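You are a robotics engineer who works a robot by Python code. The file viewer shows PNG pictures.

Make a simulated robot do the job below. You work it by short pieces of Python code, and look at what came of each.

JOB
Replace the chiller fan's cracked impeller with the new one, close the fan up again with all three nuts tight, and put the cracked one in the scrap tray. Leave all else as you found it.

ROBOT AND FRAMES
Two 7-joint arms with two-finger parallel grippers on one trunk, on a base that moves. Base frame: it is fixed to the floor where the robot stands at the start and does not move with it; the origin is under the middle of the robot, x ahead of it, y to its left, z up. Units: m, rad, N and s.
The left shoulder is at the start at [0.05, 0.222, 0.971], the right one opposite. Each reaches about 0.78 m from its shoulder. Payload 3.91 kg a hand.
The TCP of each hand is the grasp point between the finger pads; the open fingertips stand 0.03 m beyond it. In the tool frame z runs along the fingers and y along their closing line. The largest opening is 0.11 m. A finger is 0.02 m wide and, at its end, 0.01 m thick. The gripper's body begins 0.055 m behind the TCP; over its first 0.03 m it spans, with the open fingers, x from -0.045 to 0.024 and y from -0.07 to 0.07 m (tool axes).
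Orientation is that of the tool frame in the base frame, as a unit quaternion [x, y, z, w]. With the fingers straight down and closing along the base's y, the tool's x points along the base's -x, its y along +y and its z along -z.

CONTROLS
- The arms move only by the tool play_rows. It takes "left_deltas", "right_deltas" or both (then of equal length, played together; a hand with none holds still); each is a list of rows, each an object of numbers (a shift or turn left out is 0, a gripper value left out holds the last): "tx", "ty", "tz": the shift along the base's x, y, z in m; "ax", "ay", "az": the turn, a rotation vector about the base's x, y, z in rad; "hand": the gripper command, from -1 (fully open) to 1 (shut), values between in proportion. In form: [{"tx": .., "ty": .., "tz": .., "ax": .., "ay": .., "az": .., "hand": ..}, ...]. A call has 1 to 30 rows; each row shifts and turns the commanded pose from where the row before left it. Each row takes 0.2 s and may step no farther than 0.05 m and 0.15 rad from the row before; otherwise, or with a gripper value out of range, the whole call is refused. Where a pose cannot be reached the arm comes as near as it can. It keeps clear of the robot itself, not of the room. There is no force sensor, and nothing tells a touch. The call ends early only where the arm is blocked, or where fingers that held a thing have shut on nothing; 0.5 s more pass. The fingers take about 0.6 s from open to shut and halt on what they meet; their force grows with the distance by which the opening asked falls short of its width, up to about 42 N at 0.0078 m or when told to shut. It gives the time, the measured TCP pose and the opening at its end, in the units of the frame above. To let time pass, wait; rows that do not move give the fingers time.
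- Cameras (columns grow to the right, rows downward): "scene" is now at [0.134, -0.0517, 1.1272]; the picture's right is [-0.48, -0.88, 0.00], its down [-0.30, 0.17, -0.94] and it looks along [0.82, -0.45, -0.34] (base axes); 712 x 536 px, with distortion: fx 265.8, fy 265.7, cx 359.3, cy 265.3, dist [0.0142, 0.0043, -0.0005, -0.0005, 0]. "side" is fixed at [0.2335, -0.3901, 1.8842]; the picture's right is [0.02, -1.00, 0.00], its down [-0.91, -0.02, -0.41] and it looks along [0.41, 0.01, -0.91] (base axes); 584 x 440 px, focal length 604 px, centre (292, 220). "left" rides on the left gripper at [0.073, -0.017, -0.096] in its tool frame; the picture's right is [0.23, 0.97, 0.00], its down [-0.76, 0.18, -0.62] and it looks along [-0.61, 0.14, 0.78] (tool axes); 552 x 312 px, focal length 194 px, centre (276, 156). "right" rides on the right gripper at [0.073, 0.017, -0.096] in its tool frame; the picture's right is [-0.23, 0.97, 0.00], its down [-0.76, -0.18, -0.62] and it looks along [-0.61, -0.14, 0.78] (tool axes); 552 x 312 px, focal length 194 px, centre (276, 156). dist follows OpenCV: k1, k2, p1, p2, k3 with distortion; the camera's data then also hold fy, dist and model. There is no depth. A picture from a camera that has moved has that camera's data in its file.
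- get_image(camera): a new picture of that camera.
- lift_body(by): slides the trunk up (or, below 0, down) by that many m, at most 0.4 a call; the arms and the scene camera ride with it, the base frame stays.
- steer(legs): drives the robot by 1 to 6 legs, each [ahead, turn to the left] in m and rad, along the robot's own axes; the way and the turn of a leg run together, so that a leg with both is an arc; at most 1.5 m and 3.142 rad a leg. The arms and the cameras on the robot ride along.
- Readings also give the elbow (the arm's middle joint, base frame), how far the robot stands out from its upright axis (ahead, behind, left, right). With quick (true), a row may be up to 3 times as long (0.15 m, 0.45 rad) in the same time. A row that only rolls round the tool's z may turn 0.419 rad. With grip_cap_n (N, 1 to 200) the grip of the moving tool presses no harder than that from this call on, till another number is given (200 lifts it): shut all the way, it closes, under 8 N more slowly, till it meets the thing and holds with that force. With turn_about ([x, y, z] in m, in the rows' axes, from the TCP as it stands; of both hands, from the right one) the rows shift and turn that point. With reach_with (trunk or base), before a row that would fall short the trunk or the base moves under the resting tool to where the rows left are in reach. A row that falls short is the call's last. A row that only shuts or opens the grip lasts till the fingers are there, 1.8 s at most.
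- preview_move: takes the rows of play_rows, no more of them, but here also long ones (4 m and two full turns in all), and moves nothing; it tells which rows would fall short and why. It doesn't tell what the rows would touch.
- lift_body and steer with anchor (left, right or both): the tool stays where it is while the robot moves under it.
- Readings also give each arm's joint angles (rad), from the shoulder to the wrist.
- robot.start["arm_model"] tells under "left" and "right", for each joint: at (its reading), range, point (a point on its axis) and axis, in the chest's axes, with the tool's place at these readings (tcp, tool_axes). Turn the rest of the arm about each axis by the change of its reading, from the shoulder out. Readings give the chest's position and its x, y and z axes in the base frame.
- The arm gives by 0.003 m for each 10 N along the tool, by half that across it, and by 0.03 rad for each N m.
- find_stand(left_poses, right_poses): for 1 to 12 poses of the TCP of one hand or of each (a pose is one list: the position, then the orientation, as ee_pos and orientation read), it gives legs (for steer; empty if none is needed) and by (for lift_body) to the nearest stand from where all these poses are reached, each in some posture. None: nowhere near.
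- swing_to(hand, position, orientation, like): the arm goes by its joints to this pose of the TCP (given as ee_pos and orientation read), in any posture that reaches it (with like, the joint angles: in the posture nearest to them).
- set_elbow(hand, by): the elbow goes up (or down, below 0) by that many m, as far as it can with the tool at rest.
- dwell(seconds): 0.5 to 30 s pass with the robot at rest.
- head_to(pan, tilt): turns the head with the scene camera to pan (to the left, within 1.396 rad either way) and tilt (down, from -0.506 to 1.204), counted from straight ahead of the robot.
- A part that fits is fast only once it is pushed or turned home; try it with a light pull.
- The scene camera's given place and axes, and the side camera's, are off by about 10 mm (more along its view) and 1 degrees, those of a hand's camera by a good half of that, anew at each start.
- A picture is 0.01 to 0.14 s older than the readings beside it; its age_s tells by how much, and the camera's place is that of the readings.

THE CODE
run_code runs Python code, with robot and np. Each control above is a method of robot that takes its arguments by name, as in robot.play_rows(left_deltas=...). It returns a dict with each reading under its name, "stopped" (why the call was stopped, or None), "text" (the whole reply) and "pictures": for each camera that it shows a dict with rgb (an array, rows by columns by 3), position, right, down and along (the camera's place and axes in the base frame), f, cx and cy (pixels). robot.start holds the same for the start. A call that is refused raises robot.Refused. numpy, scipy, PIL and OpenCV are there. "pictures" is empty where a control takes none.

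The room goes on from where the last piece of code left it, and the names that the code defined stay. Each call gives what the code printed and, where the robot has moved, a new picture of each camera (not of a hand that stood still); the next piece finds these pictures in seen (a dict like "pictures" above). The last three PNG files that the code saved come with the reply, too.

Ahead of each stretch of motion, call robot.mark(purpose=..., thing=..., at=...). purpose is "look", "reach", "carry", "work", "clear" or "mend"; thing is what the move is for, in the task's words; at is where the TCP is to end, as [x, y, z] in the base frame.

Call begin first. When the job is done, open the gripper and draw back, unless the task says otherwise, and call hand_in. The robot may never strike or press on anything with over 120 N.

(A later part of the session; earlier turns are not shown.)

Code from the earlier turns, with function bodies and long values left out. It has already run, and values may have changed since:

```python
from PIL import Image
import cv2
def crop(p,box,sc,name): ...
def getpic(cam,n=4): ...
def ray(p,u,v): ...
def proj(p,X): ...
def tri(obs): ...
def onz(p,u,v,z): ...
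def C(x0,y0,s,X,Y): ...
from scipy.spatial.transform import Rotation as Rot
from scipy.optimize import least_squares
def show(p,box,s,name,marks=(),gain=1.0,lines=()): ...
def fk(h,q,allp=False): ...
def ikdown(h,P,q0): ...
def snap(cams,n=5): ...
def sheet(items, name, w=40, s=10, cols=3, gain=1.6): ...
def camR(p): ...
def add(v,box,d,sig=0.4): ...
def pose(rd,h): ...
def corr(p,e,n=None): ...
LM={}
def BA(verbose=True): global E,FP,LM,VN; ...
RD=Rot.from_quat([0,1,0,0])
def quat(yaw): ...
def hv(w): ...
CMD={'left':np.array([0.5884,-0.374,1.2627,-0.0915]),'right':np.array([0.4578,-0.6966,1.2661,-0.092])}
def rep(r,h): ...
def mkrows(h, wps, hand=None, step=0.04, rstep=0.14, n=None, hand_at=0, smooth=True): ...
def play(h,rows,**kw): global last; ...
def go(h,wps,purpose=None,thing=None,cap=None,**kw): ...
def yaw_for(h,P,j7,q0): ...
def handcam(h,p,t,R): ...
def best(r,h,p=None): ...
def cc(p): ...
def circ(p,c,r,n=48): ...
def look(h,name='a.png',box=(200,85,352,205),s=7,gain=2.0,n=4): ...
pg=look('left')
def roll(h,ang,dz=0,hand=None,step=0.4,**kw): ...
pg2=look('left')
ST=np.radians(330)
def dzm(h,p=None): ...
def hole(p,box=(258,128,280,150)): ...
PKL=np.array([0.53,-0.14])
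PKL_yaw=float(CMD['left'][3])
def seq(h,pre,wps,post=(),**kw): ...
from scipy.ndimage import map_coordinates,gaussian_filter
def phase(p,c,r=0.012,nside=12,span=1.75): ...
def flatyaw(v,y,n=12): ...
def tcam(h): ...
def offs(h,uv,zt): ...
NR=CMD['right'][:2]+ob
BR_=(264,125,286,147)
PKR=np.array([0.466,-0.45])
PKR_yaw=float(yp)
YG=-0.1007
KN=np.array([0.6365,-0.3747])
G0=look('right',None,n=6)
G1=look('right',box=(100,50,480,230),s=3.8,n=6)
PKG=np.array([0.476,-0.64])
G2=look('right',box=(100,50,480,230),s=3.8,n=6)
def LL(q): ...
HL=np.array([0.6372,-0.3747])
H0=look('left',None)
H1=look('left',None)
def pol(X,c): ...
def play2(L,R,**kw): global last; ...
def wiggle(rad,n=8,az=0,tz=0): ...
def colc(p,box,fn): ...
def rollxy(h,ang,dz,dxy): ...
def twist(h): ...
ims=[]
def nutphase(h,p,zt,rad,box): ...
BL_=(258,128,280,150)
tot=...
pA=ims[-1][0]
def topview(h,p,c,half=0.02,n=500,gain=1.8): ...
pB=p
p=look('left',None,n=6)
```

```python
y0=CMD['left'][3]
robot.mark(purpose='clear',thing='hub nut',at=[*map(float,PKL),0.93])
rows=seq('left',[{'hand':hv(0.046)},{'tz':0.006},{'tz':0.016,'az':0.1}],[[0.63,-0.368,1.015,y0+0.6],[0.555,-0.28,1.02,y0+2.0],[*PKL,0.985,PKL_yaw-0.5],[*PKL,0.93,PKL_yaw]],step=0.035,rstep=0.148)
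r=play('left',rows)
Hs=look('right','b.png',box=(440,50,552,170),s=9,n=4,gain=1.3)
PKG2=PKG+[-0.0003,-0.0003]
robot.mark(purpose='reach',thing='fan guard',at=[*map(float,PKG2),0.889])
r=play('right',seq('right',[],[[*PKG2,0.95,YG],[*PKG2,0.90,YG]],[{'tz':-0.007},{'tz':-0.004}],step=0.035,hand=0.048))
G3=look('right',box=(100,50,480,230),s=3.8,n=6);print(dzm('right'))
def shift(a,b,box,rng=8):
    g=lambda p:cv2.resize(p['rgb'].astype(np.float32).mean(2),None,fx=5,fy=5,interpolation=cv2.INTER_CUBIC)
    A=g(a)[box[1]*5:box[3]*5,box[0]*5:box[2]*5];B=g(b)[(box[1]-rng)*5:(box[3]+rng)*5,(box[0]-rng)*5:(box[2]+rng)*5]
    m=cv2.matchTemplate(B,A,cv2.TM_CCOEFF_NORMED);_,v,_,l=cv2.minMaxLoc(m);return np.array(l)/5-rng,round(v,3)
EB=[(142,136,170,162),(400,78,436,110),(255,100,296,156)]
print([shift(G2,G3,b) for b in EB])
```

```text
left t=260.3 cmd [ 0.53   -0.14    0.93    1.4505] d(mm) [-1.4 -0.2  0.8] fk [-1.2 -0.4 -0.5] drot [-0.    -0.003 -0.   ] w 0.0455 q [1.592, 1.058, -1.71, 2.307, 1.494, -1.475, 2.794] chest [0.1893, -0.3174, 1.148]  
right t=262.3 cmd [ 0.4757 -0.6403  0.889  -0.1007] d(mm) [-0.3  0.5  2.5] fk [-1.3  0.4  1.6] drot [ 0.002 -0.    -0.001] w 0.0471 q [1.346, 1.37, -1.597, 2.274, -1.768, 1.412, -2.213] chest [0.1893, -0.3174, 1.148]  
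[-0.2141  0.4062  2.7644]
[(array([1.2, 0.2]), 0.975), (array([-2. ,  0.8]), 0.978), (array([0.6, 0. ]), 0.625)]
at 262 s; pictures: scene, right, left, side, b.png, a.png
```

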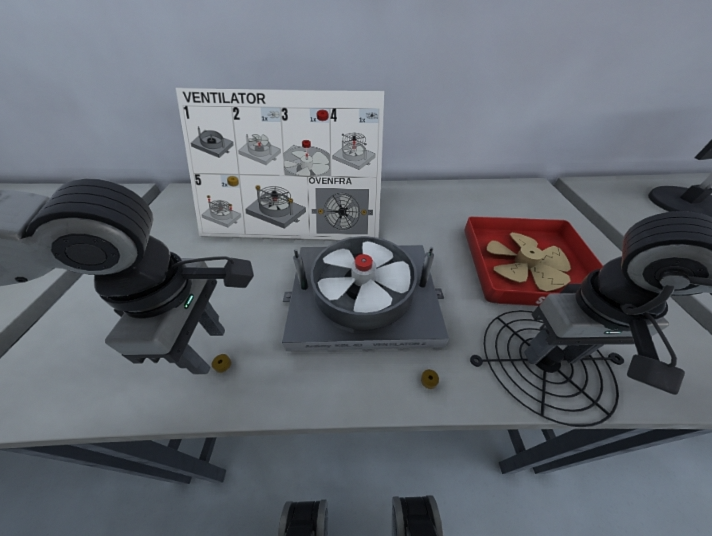

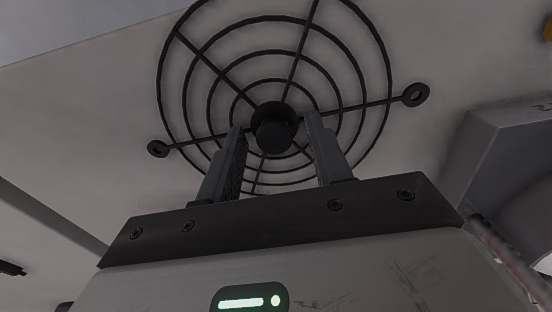

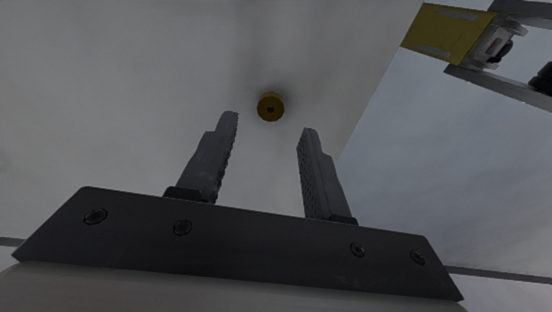

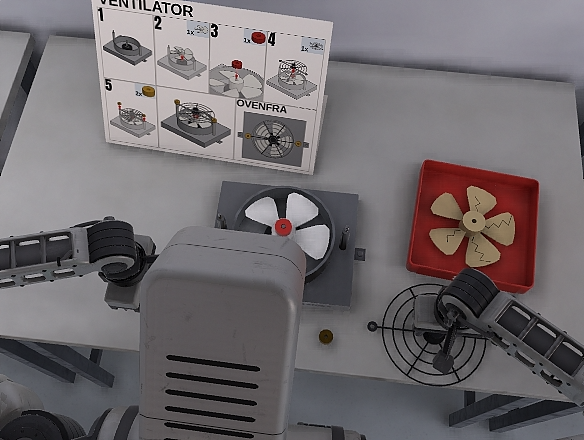

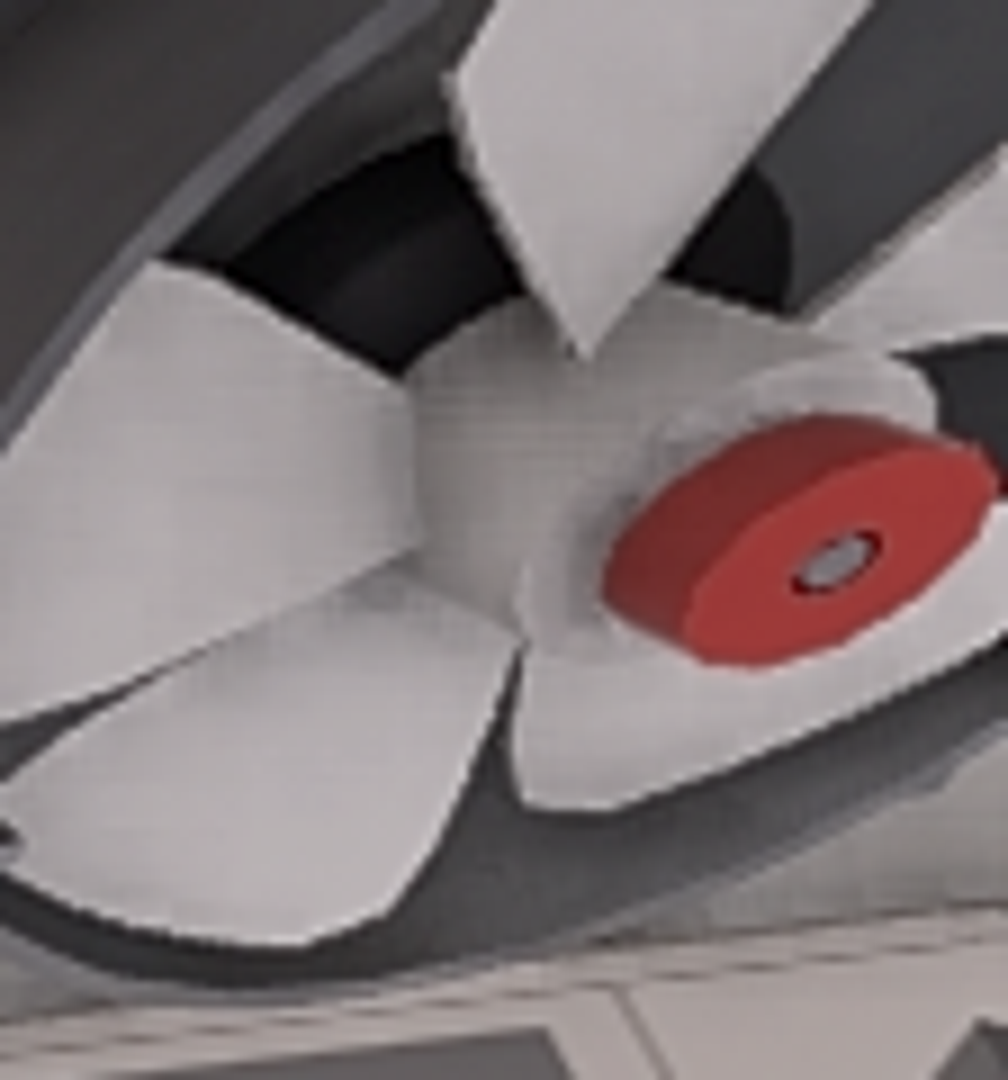

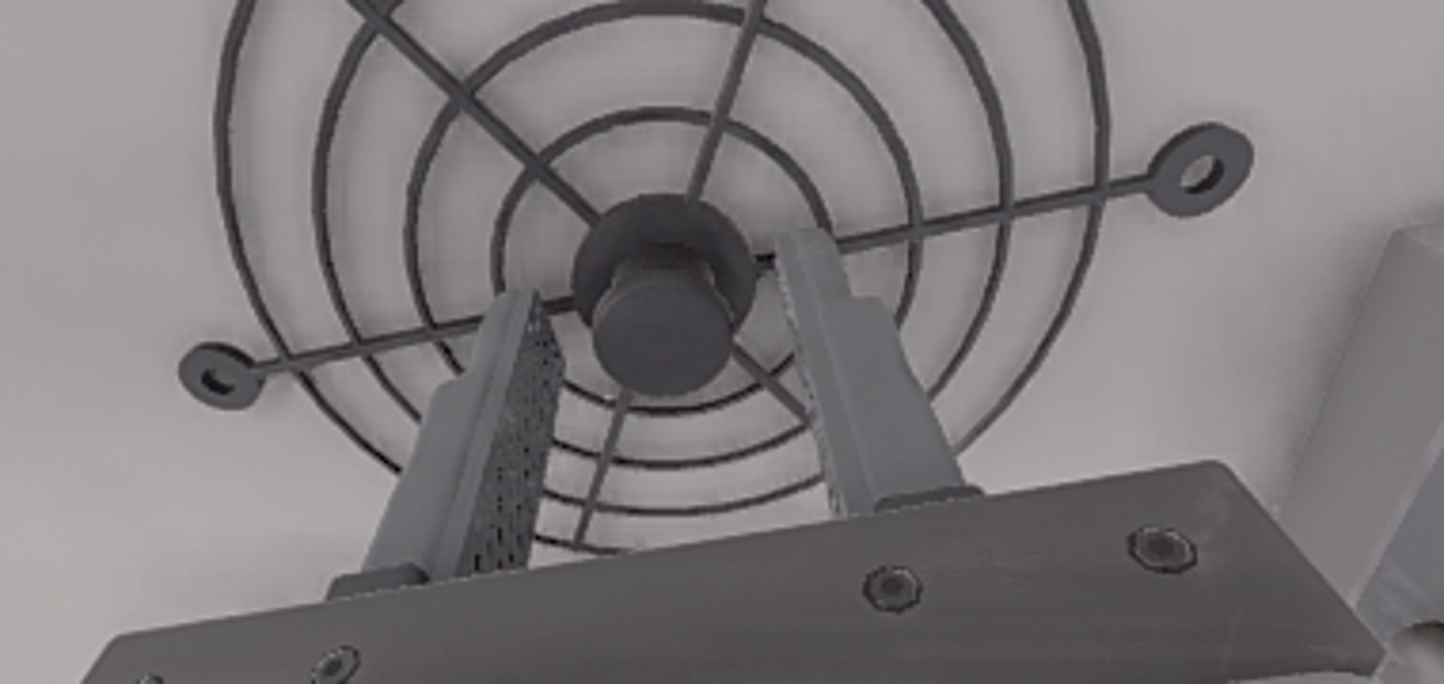

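```python
tq=tcam('right')
E0=np.array([C(130,110,10,266,400),C(385,65,10,335,300)])   # ear hole centres in G1
def guardpose(p):
    uv=[E0[i]+shift(G1,p,EB[i])[0] for i in range(2)]
    def f(x):
        return np.concatenate([proj(tq,[x[0]-s*0.10795*np.sin(x[3]),x[1]+s*0.10795*np.cos(x[3]),x[2]])-u for s,u in zip((-1,1),uv)])
    return least_squares(f,[0,0,0.036,0]).x
g1,g3=guardpose(G1),guardpose(G3);print(g1,g3)
dv=Rot.from_quat(quat(YG)).apply((g3-g1)[:3]);print(dv)
r=play('right',[{'tx':float(dv[0]),'ty':float(dv[1]),'tz':float(dv[2]),'hand':hv(0.036)},{'tz':0.0},{'hand':1.0}],grip_cap_n=35)
G4=look('right',None,n=6);print(guardpose(G4))
robot.mark(purpose='carry',thing='fan guard',at=[*map(float,KN),0.993])
rows=seq('right',[{'tz':0.008},{'tz':0.02}],[[*PKG,0.96,YG],[0.51,-0.585,1.025,YG],[0.60,-0.44,1.035,YG],[*KN,1.024,YG]],step=0.035)
r=play('right',rows)
G5=look('right',box=(100,50,480,230),s=3.8,n=6);print(dzm('right'),guardpose(G5))
sheet([(G1,135,110),(G1,385,60),(G5,135,110),(G5,385,60)],'b.png',w=50,s=10,cols=2,gain=2.2)
```

```text
[ 0.0002 -0.0001  0.0371  0.0018] [-0.001  -0.0002  0.0389  0.0026]
[ 0.0012 -0.0003 -0.0018]
right t=263.5 cmd [ 0.4769 -0.6406  0.8872 -0.1007] d(mm) [-0.2 -0.   2.5] fk [-0.9  0.8  0.8] drot [ 0.002 -0.    -0.001] w 0.0266 q [1.34, 1.363, -1.599, 2.265, -1.772, 1.407, -2.215] chest [0.1893, -0.3174, 1.148]  
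[0.0009 0.     0.0366 0.0009]
right t=266.8 cmd [ 0.6365 -0.3747  1.024  -0.1007] d(mm) [-0.6  0.9  2.1] fk [-1.2  0.4  0.6] drot [ 0.002  0.002 -0.001] w 0.0266 q [1.691, 0.267, -1.501, 1.504, -1.463, 1.679, -1.887] chest [0.1895, -0.3164, 1.1449]  
[-0.67    0.9704  1.5258] [ 0.0009 -0.      0.0365  0.    ]
at 267 s; pictures: scene, right, side, a.png, b.png
```

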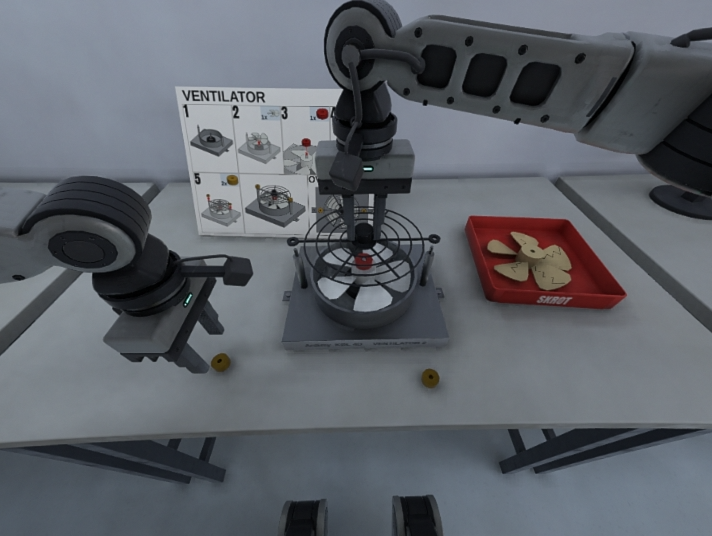

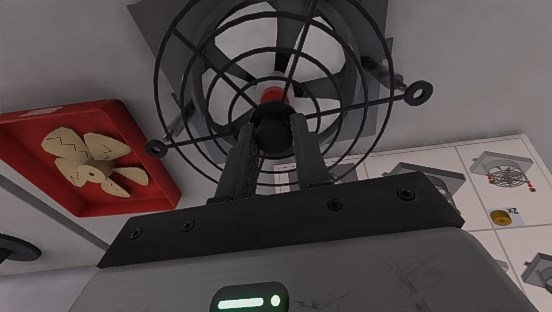

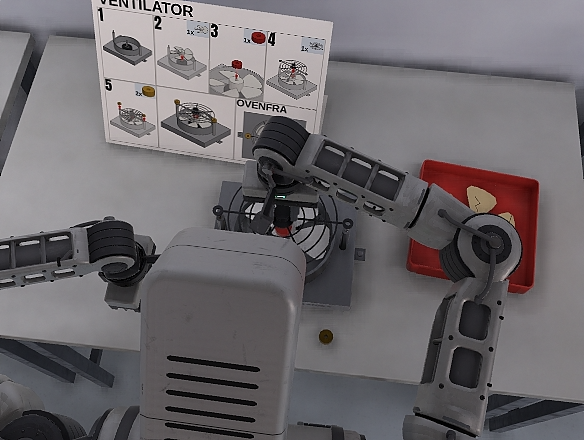

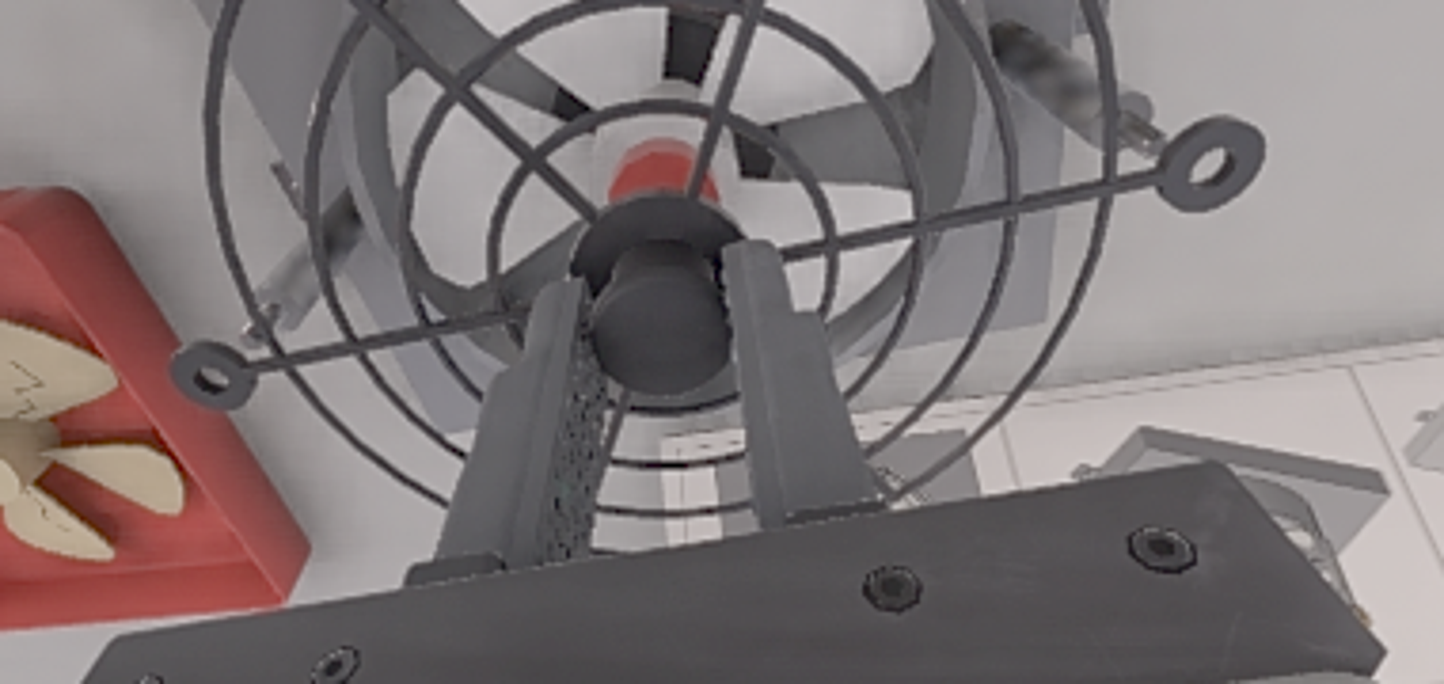

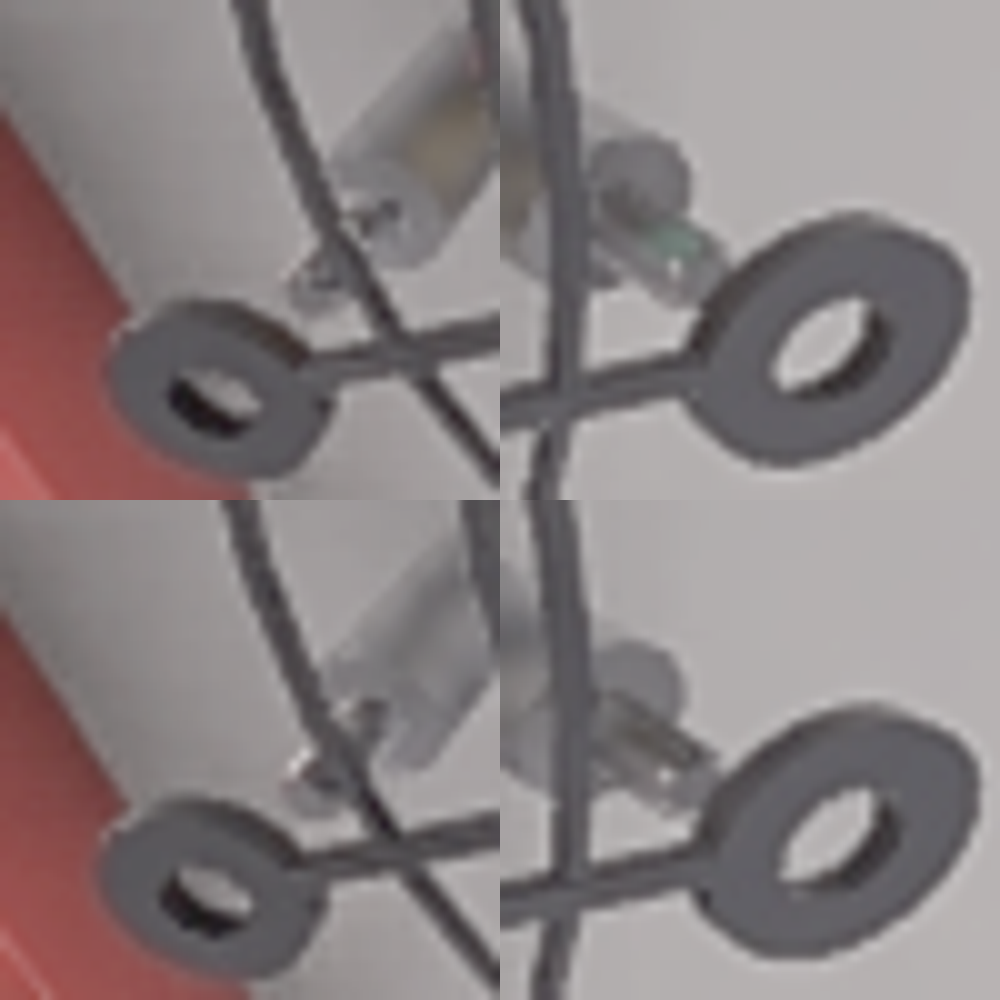

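```python
r=play('right',[{'tx':0.0009,'ty':-0.0006,'tz':-0.005},{'tz':-0.007},{'tz':-0.003},{'tz':-0.003},{'tz':-0.003}]);d=dzm('right')
G6=look('right',None,n=4);g6=guardpose(G6);print(d,g6)
if d[2]<3 and abs(g6[2]-0.0365)<0.001 and abs(g6[1])<0.001:
    r=play('right',[{'tz':-0.004},{'tz':-0.004},{'tz':-0.002},{'tz':-0.0015}]);d=dzm('right')
G7=look('right',box=(100,50,480,230),s=3.8,n=6);print(d,guardpose(G7))
sheet([(G0,130,125),(G0,395,70),(G7,130,125),(G7,395,70)],'b.png',w=50,s=10,cols=2,gain=2.2)
```

```text
right t=268.0 cmd [ 0.6374 -0.3753  1.003  -0.1007] d(mm) [ 0.3 -0.7 -0. ] fk [-0.5 -0.2  0.1] drot [ 0.002  0.002 -0.001] w 0.0266 q [1.655, 0.272, -1.524, 1.511, -1.494, 1.646, -1.888] chest [0.1895, -0.3164, 1.1449]  
[ 0.0658 -0.74    0.5819] [0.0012 0.0001 0.0365 0.0014]
right t=269.0 cmd [ 0.6374 -0.3753  0.9915 -0.1007] d(mm) [-0.4  1.1  3.7] fk [-0.5  0.3  2.1] drot [ 0.004 -0.    -0.001] w 0.0266 q [1.639, 0.274, -1.534, 1.518, -1.51, 1.628, -1.885] chest [0.1891, -0.3164, 1.145]  
[-0.3294  0.159   2.8994] [ 0.0011 -0.      0.0365  0.0004]
at 269 s; pictures: scene, right, side, a.png, b.png
```

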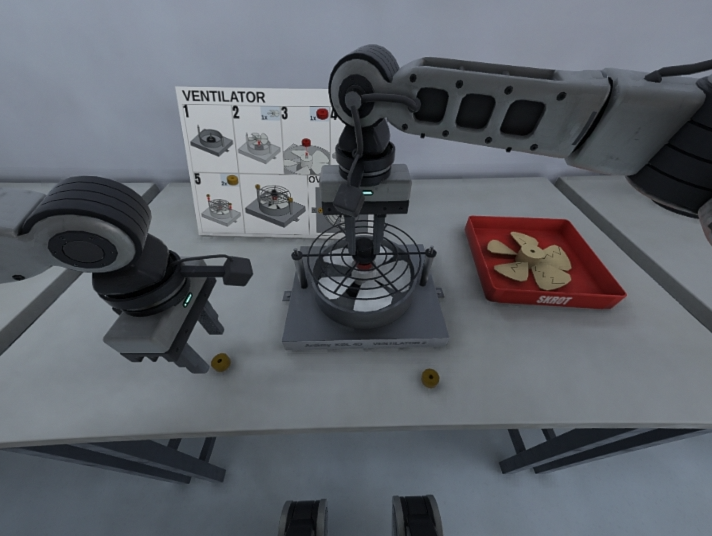

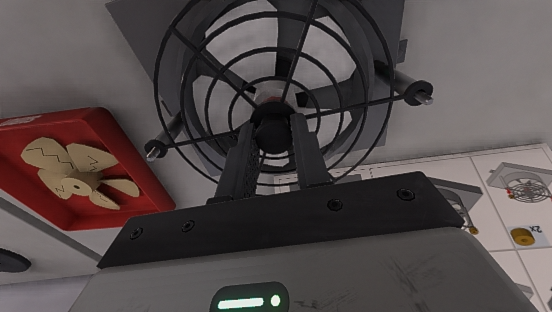

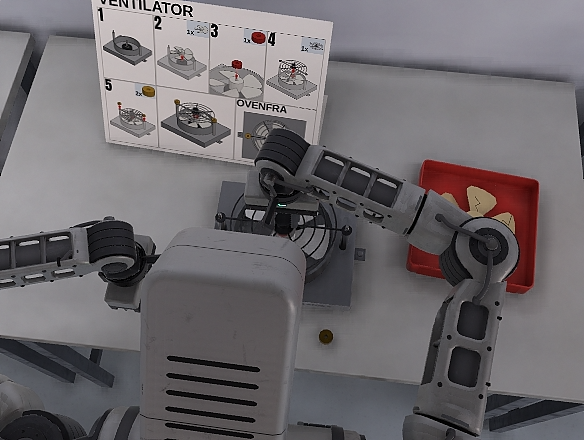

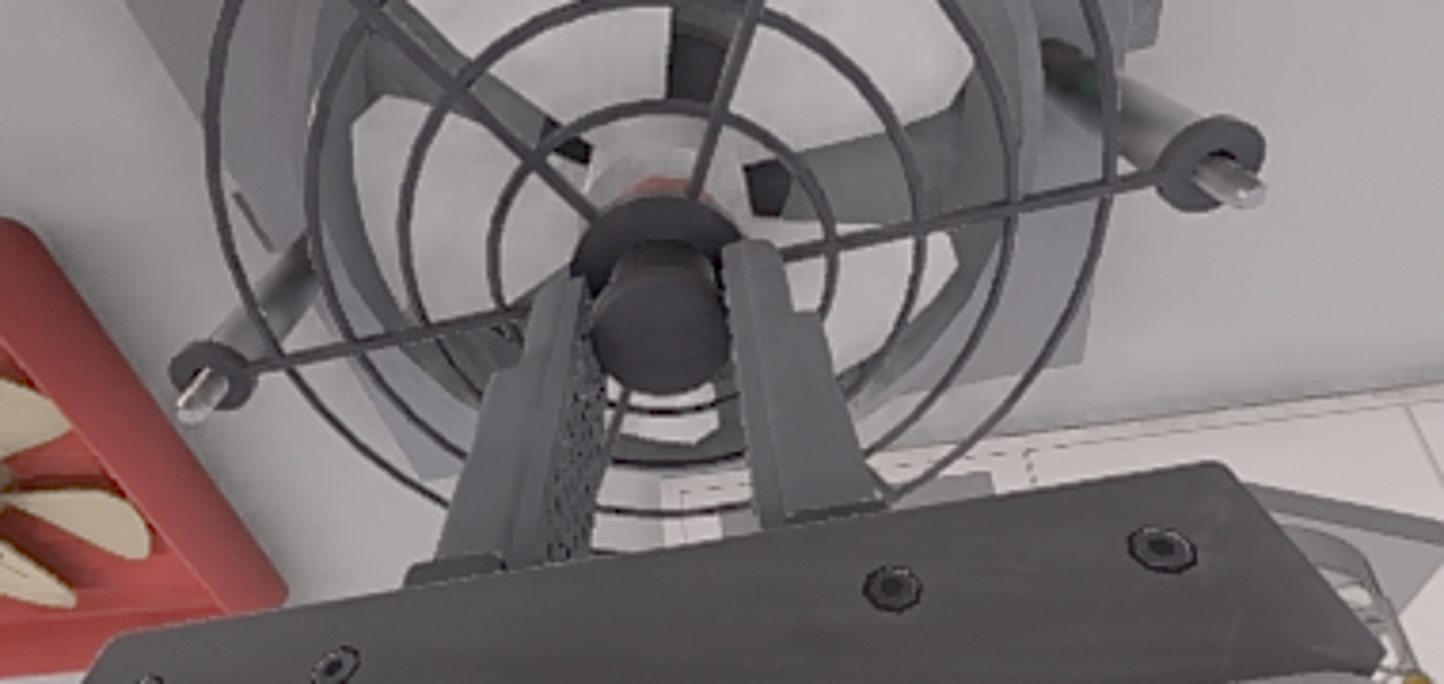

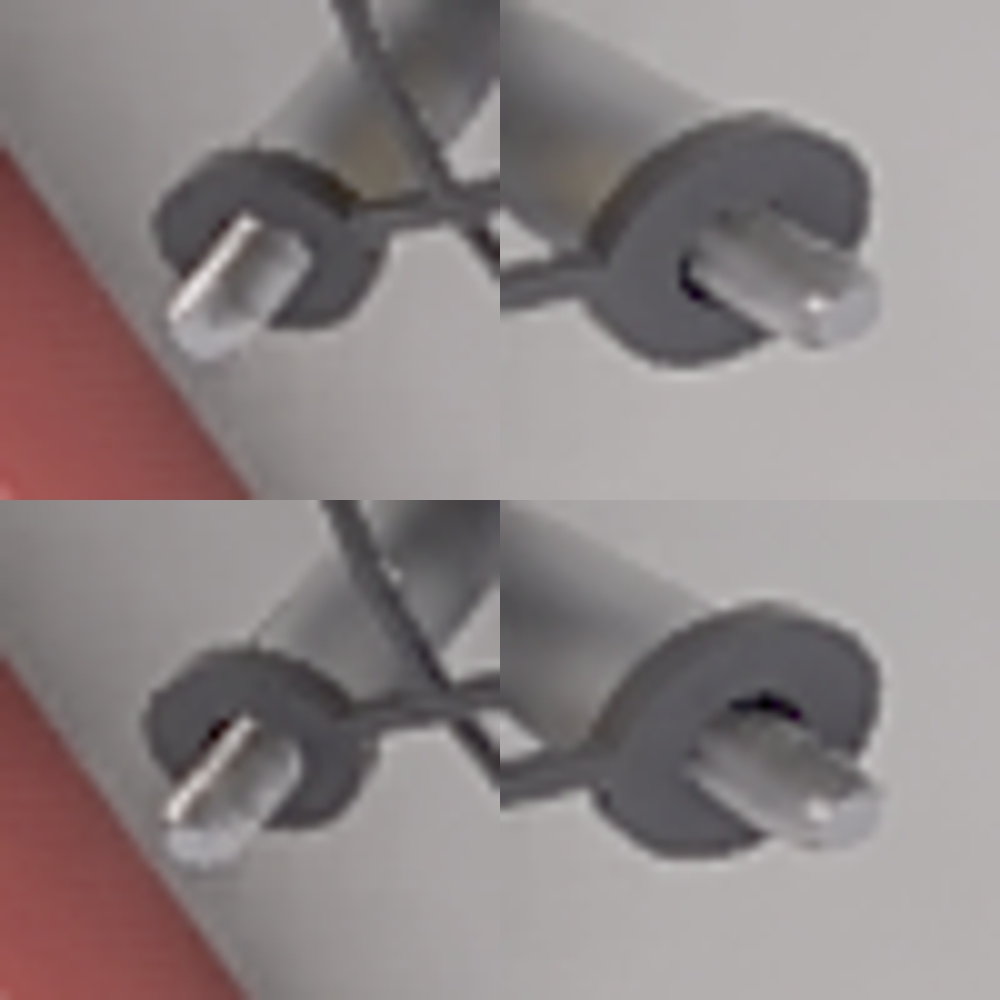

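```python
robot.mark(purpose='reach',thing='right guard nut',at=[*map(float,PKR),0.882])
PKR2=PKR+[0.0004,0.0001]
rows=seq('right',[{'tz':0.001,'hand':hv(0.046)},{'tz':0.0},{'tz':0.01},{'tz':0.02}],[[0.61,-0.386,1.045,0.0],[0.51,-0.43,1.04,0.4],[*PKR2,0.98,0.65],[*PKR2,0.93,PKR_yaw],[*PKR2,0.893,PKR_yaw]],[{'tz':-0.007},{'tz':-0.004}],step=0.035)
r=play('right',rows)
p=look('right',n=6);d=dzm('right');print(d);uv=hole(p,BR_);zt=CMD['right'][2]+d[2]/1e3-0.863;print(uv,zt,offs('right',uv,zt))
X=onz(cc(p),*uv,0.863);ph=phase(p,X,0.012);print(X,ph,flatyaw(ph['vertex'],CMD['right'][3]))
```

```text
right t=272.7 cmd [ 0.4664 -0.4499  0.882   0.7306] d(mm) [-0.7  0.6  0.7] fk [-0.5 -0.1  2.2] drot [-0.002 -0.001 -0.002] w 0.0459 q [1.367, 0.684, -1.667, 2.304, -1.84, 1.515, -2.327] chest [0.1893, -0.3163, 1.1479]  
[-0.2388  0.262   1.9951]
[274.9398 136.4159] 0.020995091084780593 (array([-0.0003, -0.0001]), array([0.0002, 0.0001]))
[ 0.4664 -0.4496  0.863 ] {'r': np.float64(0.01226), 'dxy': array([ 0.0039, -0.1226]), 'amp': np.float64(0.142), 'vertex': np.float64(-0.17513625907927646)} 0.6102619043181717
at 273 s; pictures: scene, right, side, a.png
```

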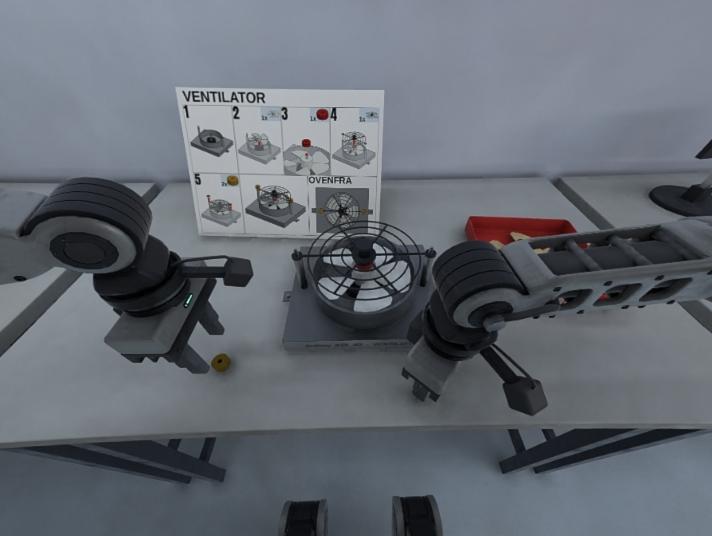

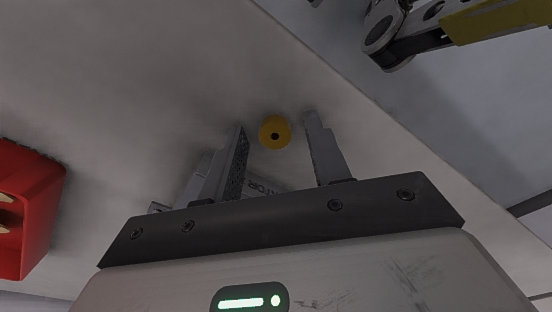

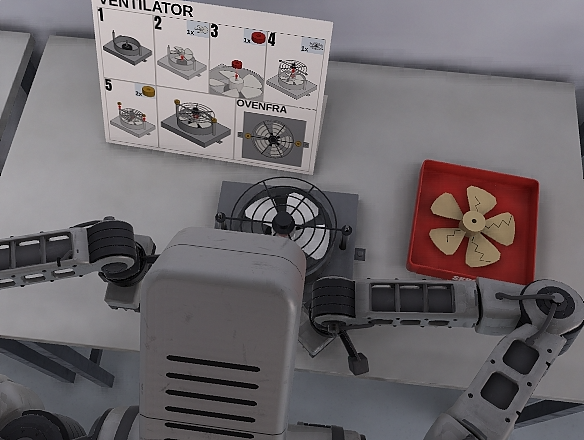

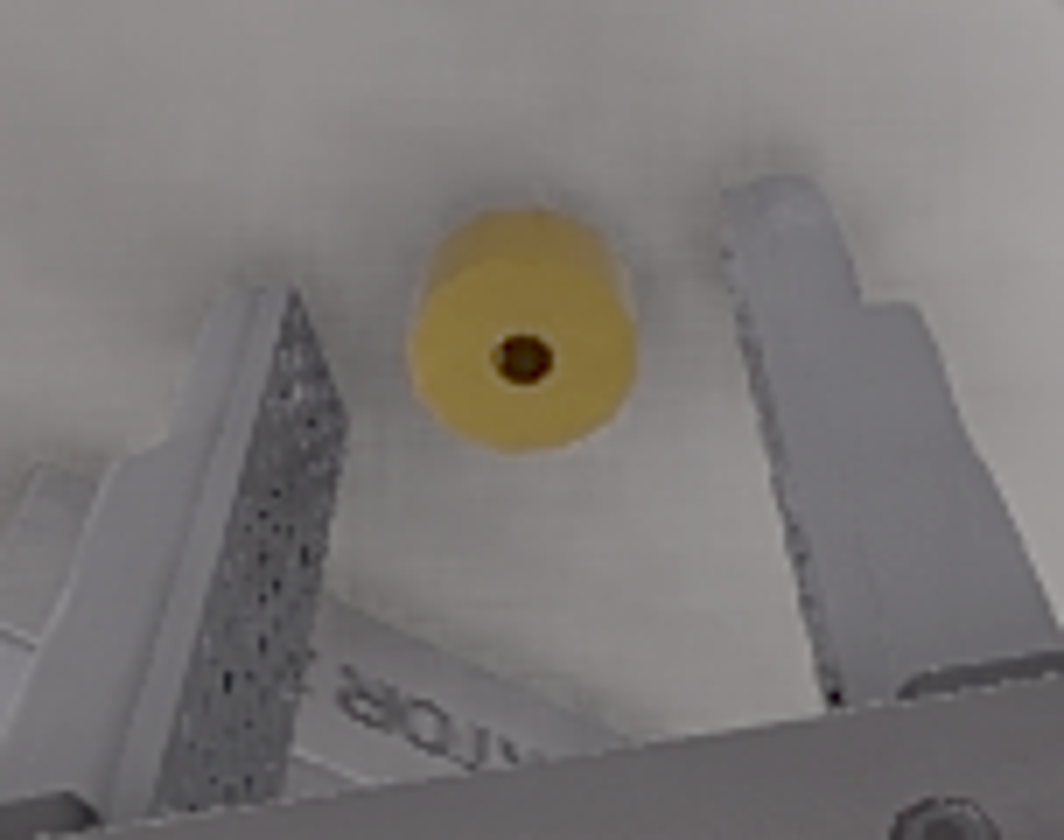

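```python
r=play('right',[{'az':-0.1,'hand':hv(0.034)},{'tz':0.0},{'hand':1.0}],grip_cap_n=35)
robot.mark(purpose='carry',thing='right guard nut',at=[*map(float,NR),0.996])
YR=0.7306
rows=seq('right',[{'tz':0.008},{'tz':0.02}],[[*PKR,0.96,0.66],[PKR[0]+0.045,PKR[1]-0.012,1.025,0.7],[NR[0]-0.025,NR[1],1.045,YR],[*NR,1.04,YR]],step=0.035)
r=play('right',rows)
M2=look('right',None,n=8);d=dzm('right');print(d);uv=hole(M2,BR_);print(uv,offs('right',uv,0.0207))
zt=CMD['right'][2]+d[2]/1e3-0.972
show(M2,(235,80,315,160),12,'a.png',gain=1.8,marks=[proj(tq,[0,0,zt]),proj(tq,[0,0,0.0207])],lines=[circ(tq,[0,0,zt+0.0136],.0105)])
```

```text
right t=273.8 cmd [ 0.4664 -0.4499  0.882   0.6306] d(mm) [-0.8  0.6  0.5] fk [-1.1  0.2  2. ] drot [-0.003  0.001  0.002] w 0.0228 q [1.367, 0.684, -1.67, 2.304, -1.84, 1.511, -2.231] chest [0.1893, -0.3163, 1.1484]  
right t=276.5 cmd [ 0.6255 -0.482   1.04    0.7306] d(mm) [-0.2 -0.   2.6] fk [-0.1  0.6  2.5] drot [0.006 0.002 0.001] w 0.0224 q [1.662, 0.581, -1.414, 1.677, -1.466, 1.766, -2.85] chest [0.1893, -0.3163, 1.1476]  
[0.0298 0.2794 2.4715]
[274.9423 136.6362] (array([-0.0003, -0.0001]), array([0.0002, 0.0001]))
at 276 s; pictures: scene, right, side, a.png
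```

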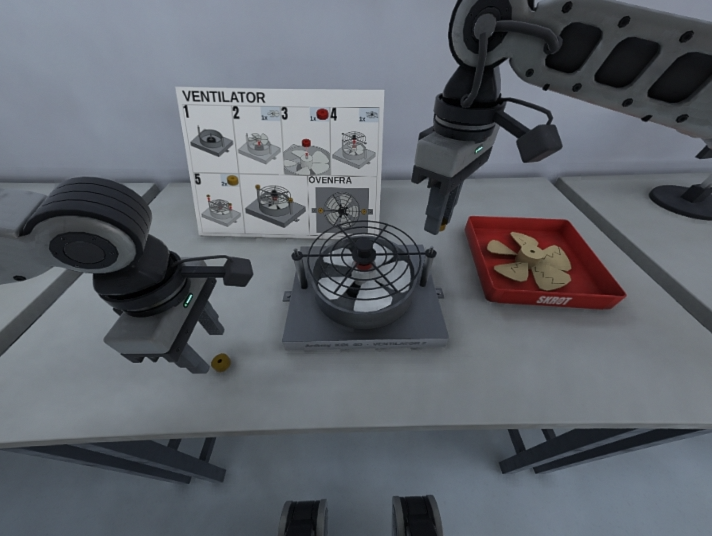

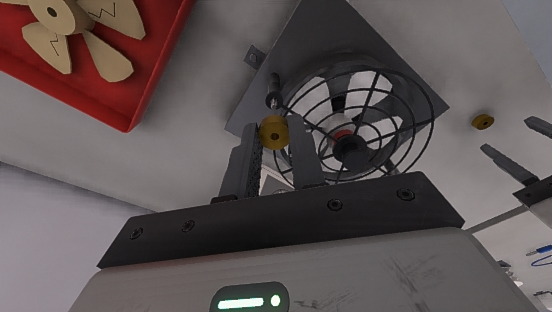

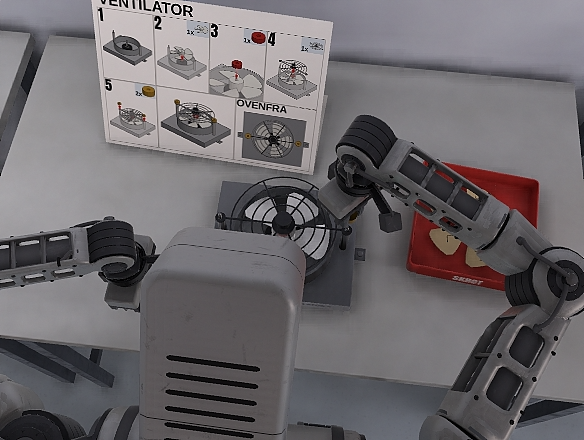

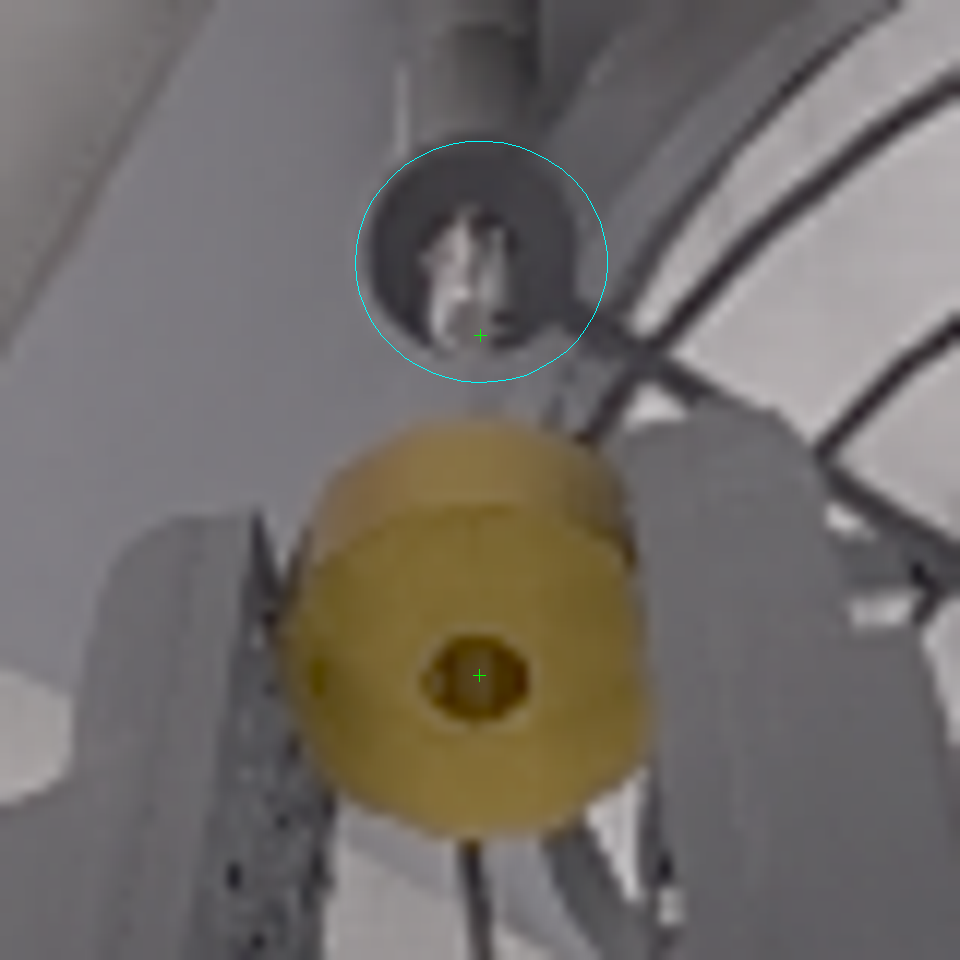

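```python
rows=seq('right',[],[[NR[0]+0.0002,NR[1]-0.0006,1.0075,YR]],[{'tz':-0.003},{'tz':-0.0025},{'tz':-0.0025}],step=0.015)
r=play('right',rows);d=dzm('right');print(d)
if d[2]<3.0:
    r=play('right',[{'tz':-0.002},{'tz':-0.002},{'tz':-0.0012}]);d=dzm('right');print(d,CMD['right'][2]+d[2]/1e3)
M3=look('right',n=6);print(hole(M3,BR_))
```

```text
right t=278.1 cmd [ 0.6257 -0.4826  0.9995  0.7306] d(mm) [ 0.2 -0.1  3.5] fk [-1.  -0.1  3.1] drot [ 0.006  0.002 -0.   ] w 0.0224 q [1.59, 0.6, -1.449, 1.712, -1.532, 1.698, -2.845] chest [0.1893, -0.3163, 1.1476]  
[-0.212   0.1981  3.0273]
[274.8964 136.6195]
at 278 s; pictures: scene, right, side, a.png
```

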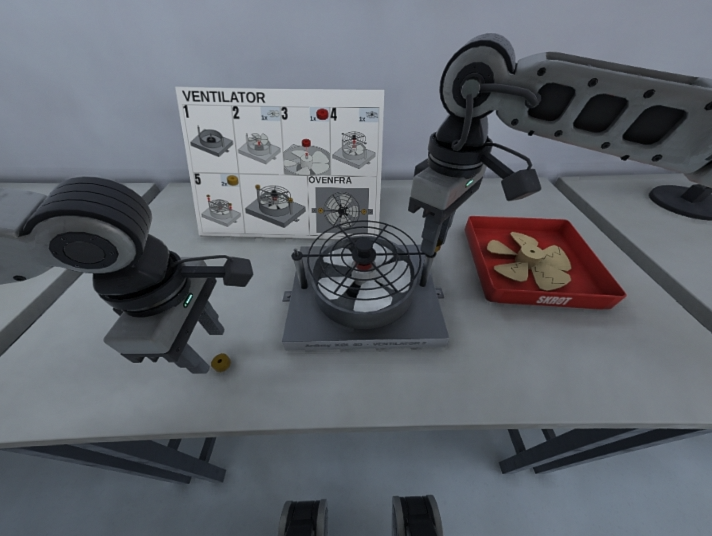

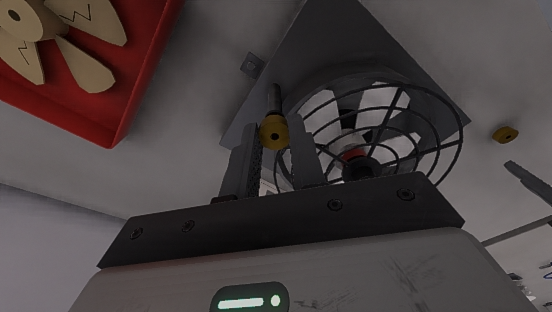

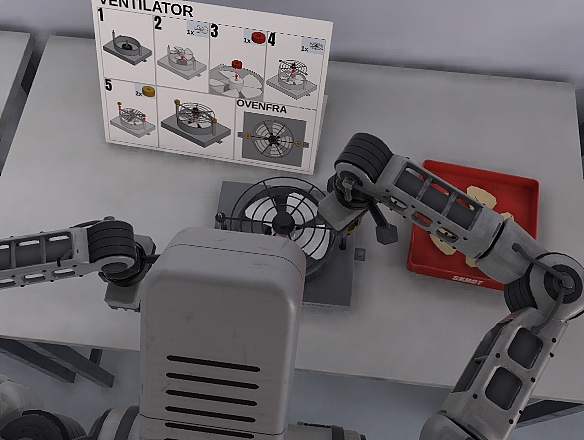

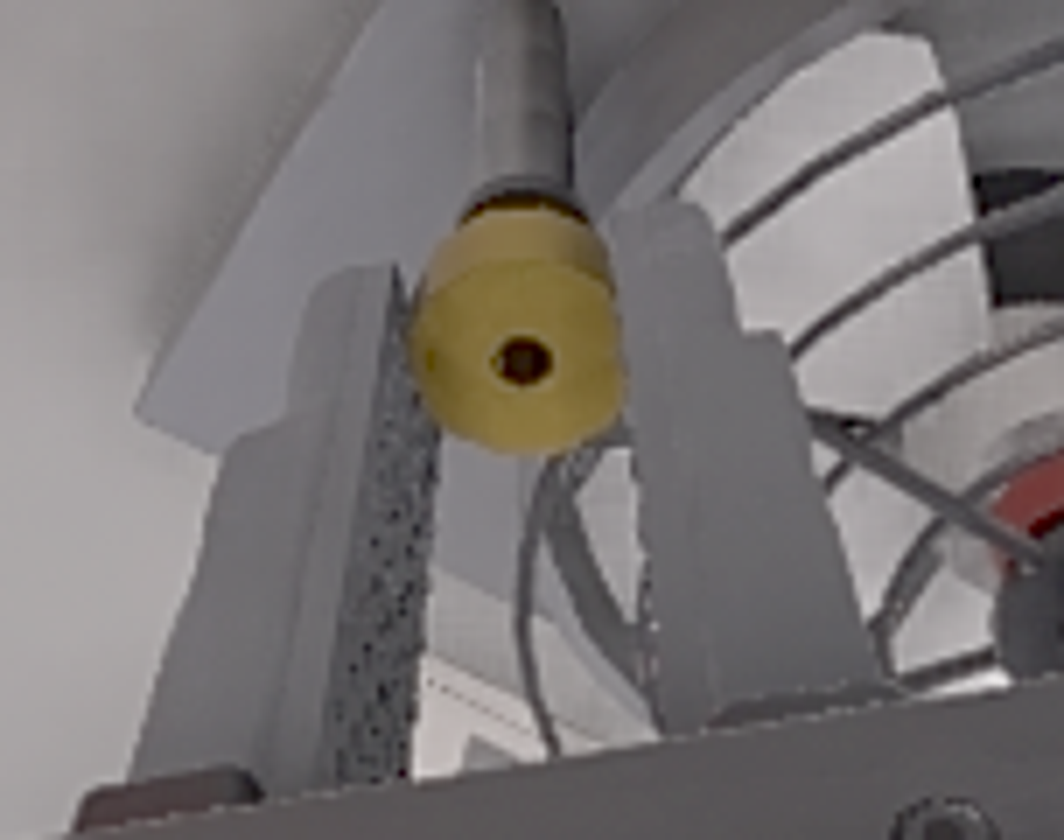

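```python
r=play('right',[{'tz':-0.0015},{'tz':-0.0015}]);d=dzm('right');print(d,CMD['right'][2]+d[2]/1e3)
if CMD['right'][2]+d[2]/1e3<1.001:
    r=play('right',[{'tz':-0.0015},{'tz':-0.0015}]);d=dzm('right');print(d,CMD['right'][2]+d[2]/1e3)
M3=look('right',n=6);print(hole(M3,BR_))
```

```text
right t=278.9 cmd [ 0.6257 -0.4826  0.9965  0.7306] d(mm) [-1.6  0.8  1.7] fk [-0.8  0.5  3.1] drot [ 0.006  0.002 -0.   ] w 0.0224 q [1.585, 0.6, -1.452, 1.714, -1.538, 1.691, -2.845] chest [0.1894, -0.3163, 1.1476]  
[-0.2468  0.6538  2.8139] 0.9993138804500686
right t=279.3 cmd [ 0.6257 -0.4826  0.9935  0.7306] d(mm) [-0.2 -0.1  3.6] fk [-0.6  0.7  4.5] drot [ 0.006  0.    -0.   ] w 0.0224 q [1.581, 0.6, -1.452, 1.714, -1.541, 1.688, -2.845] chest [0.1893, -0.3162, 1.1476]  
[-0.2886  0.2168  4.0055] 0.9975055088496232
[274.9253 136.6293]
at 279 s; pictures: scene, right, side, a.png
```

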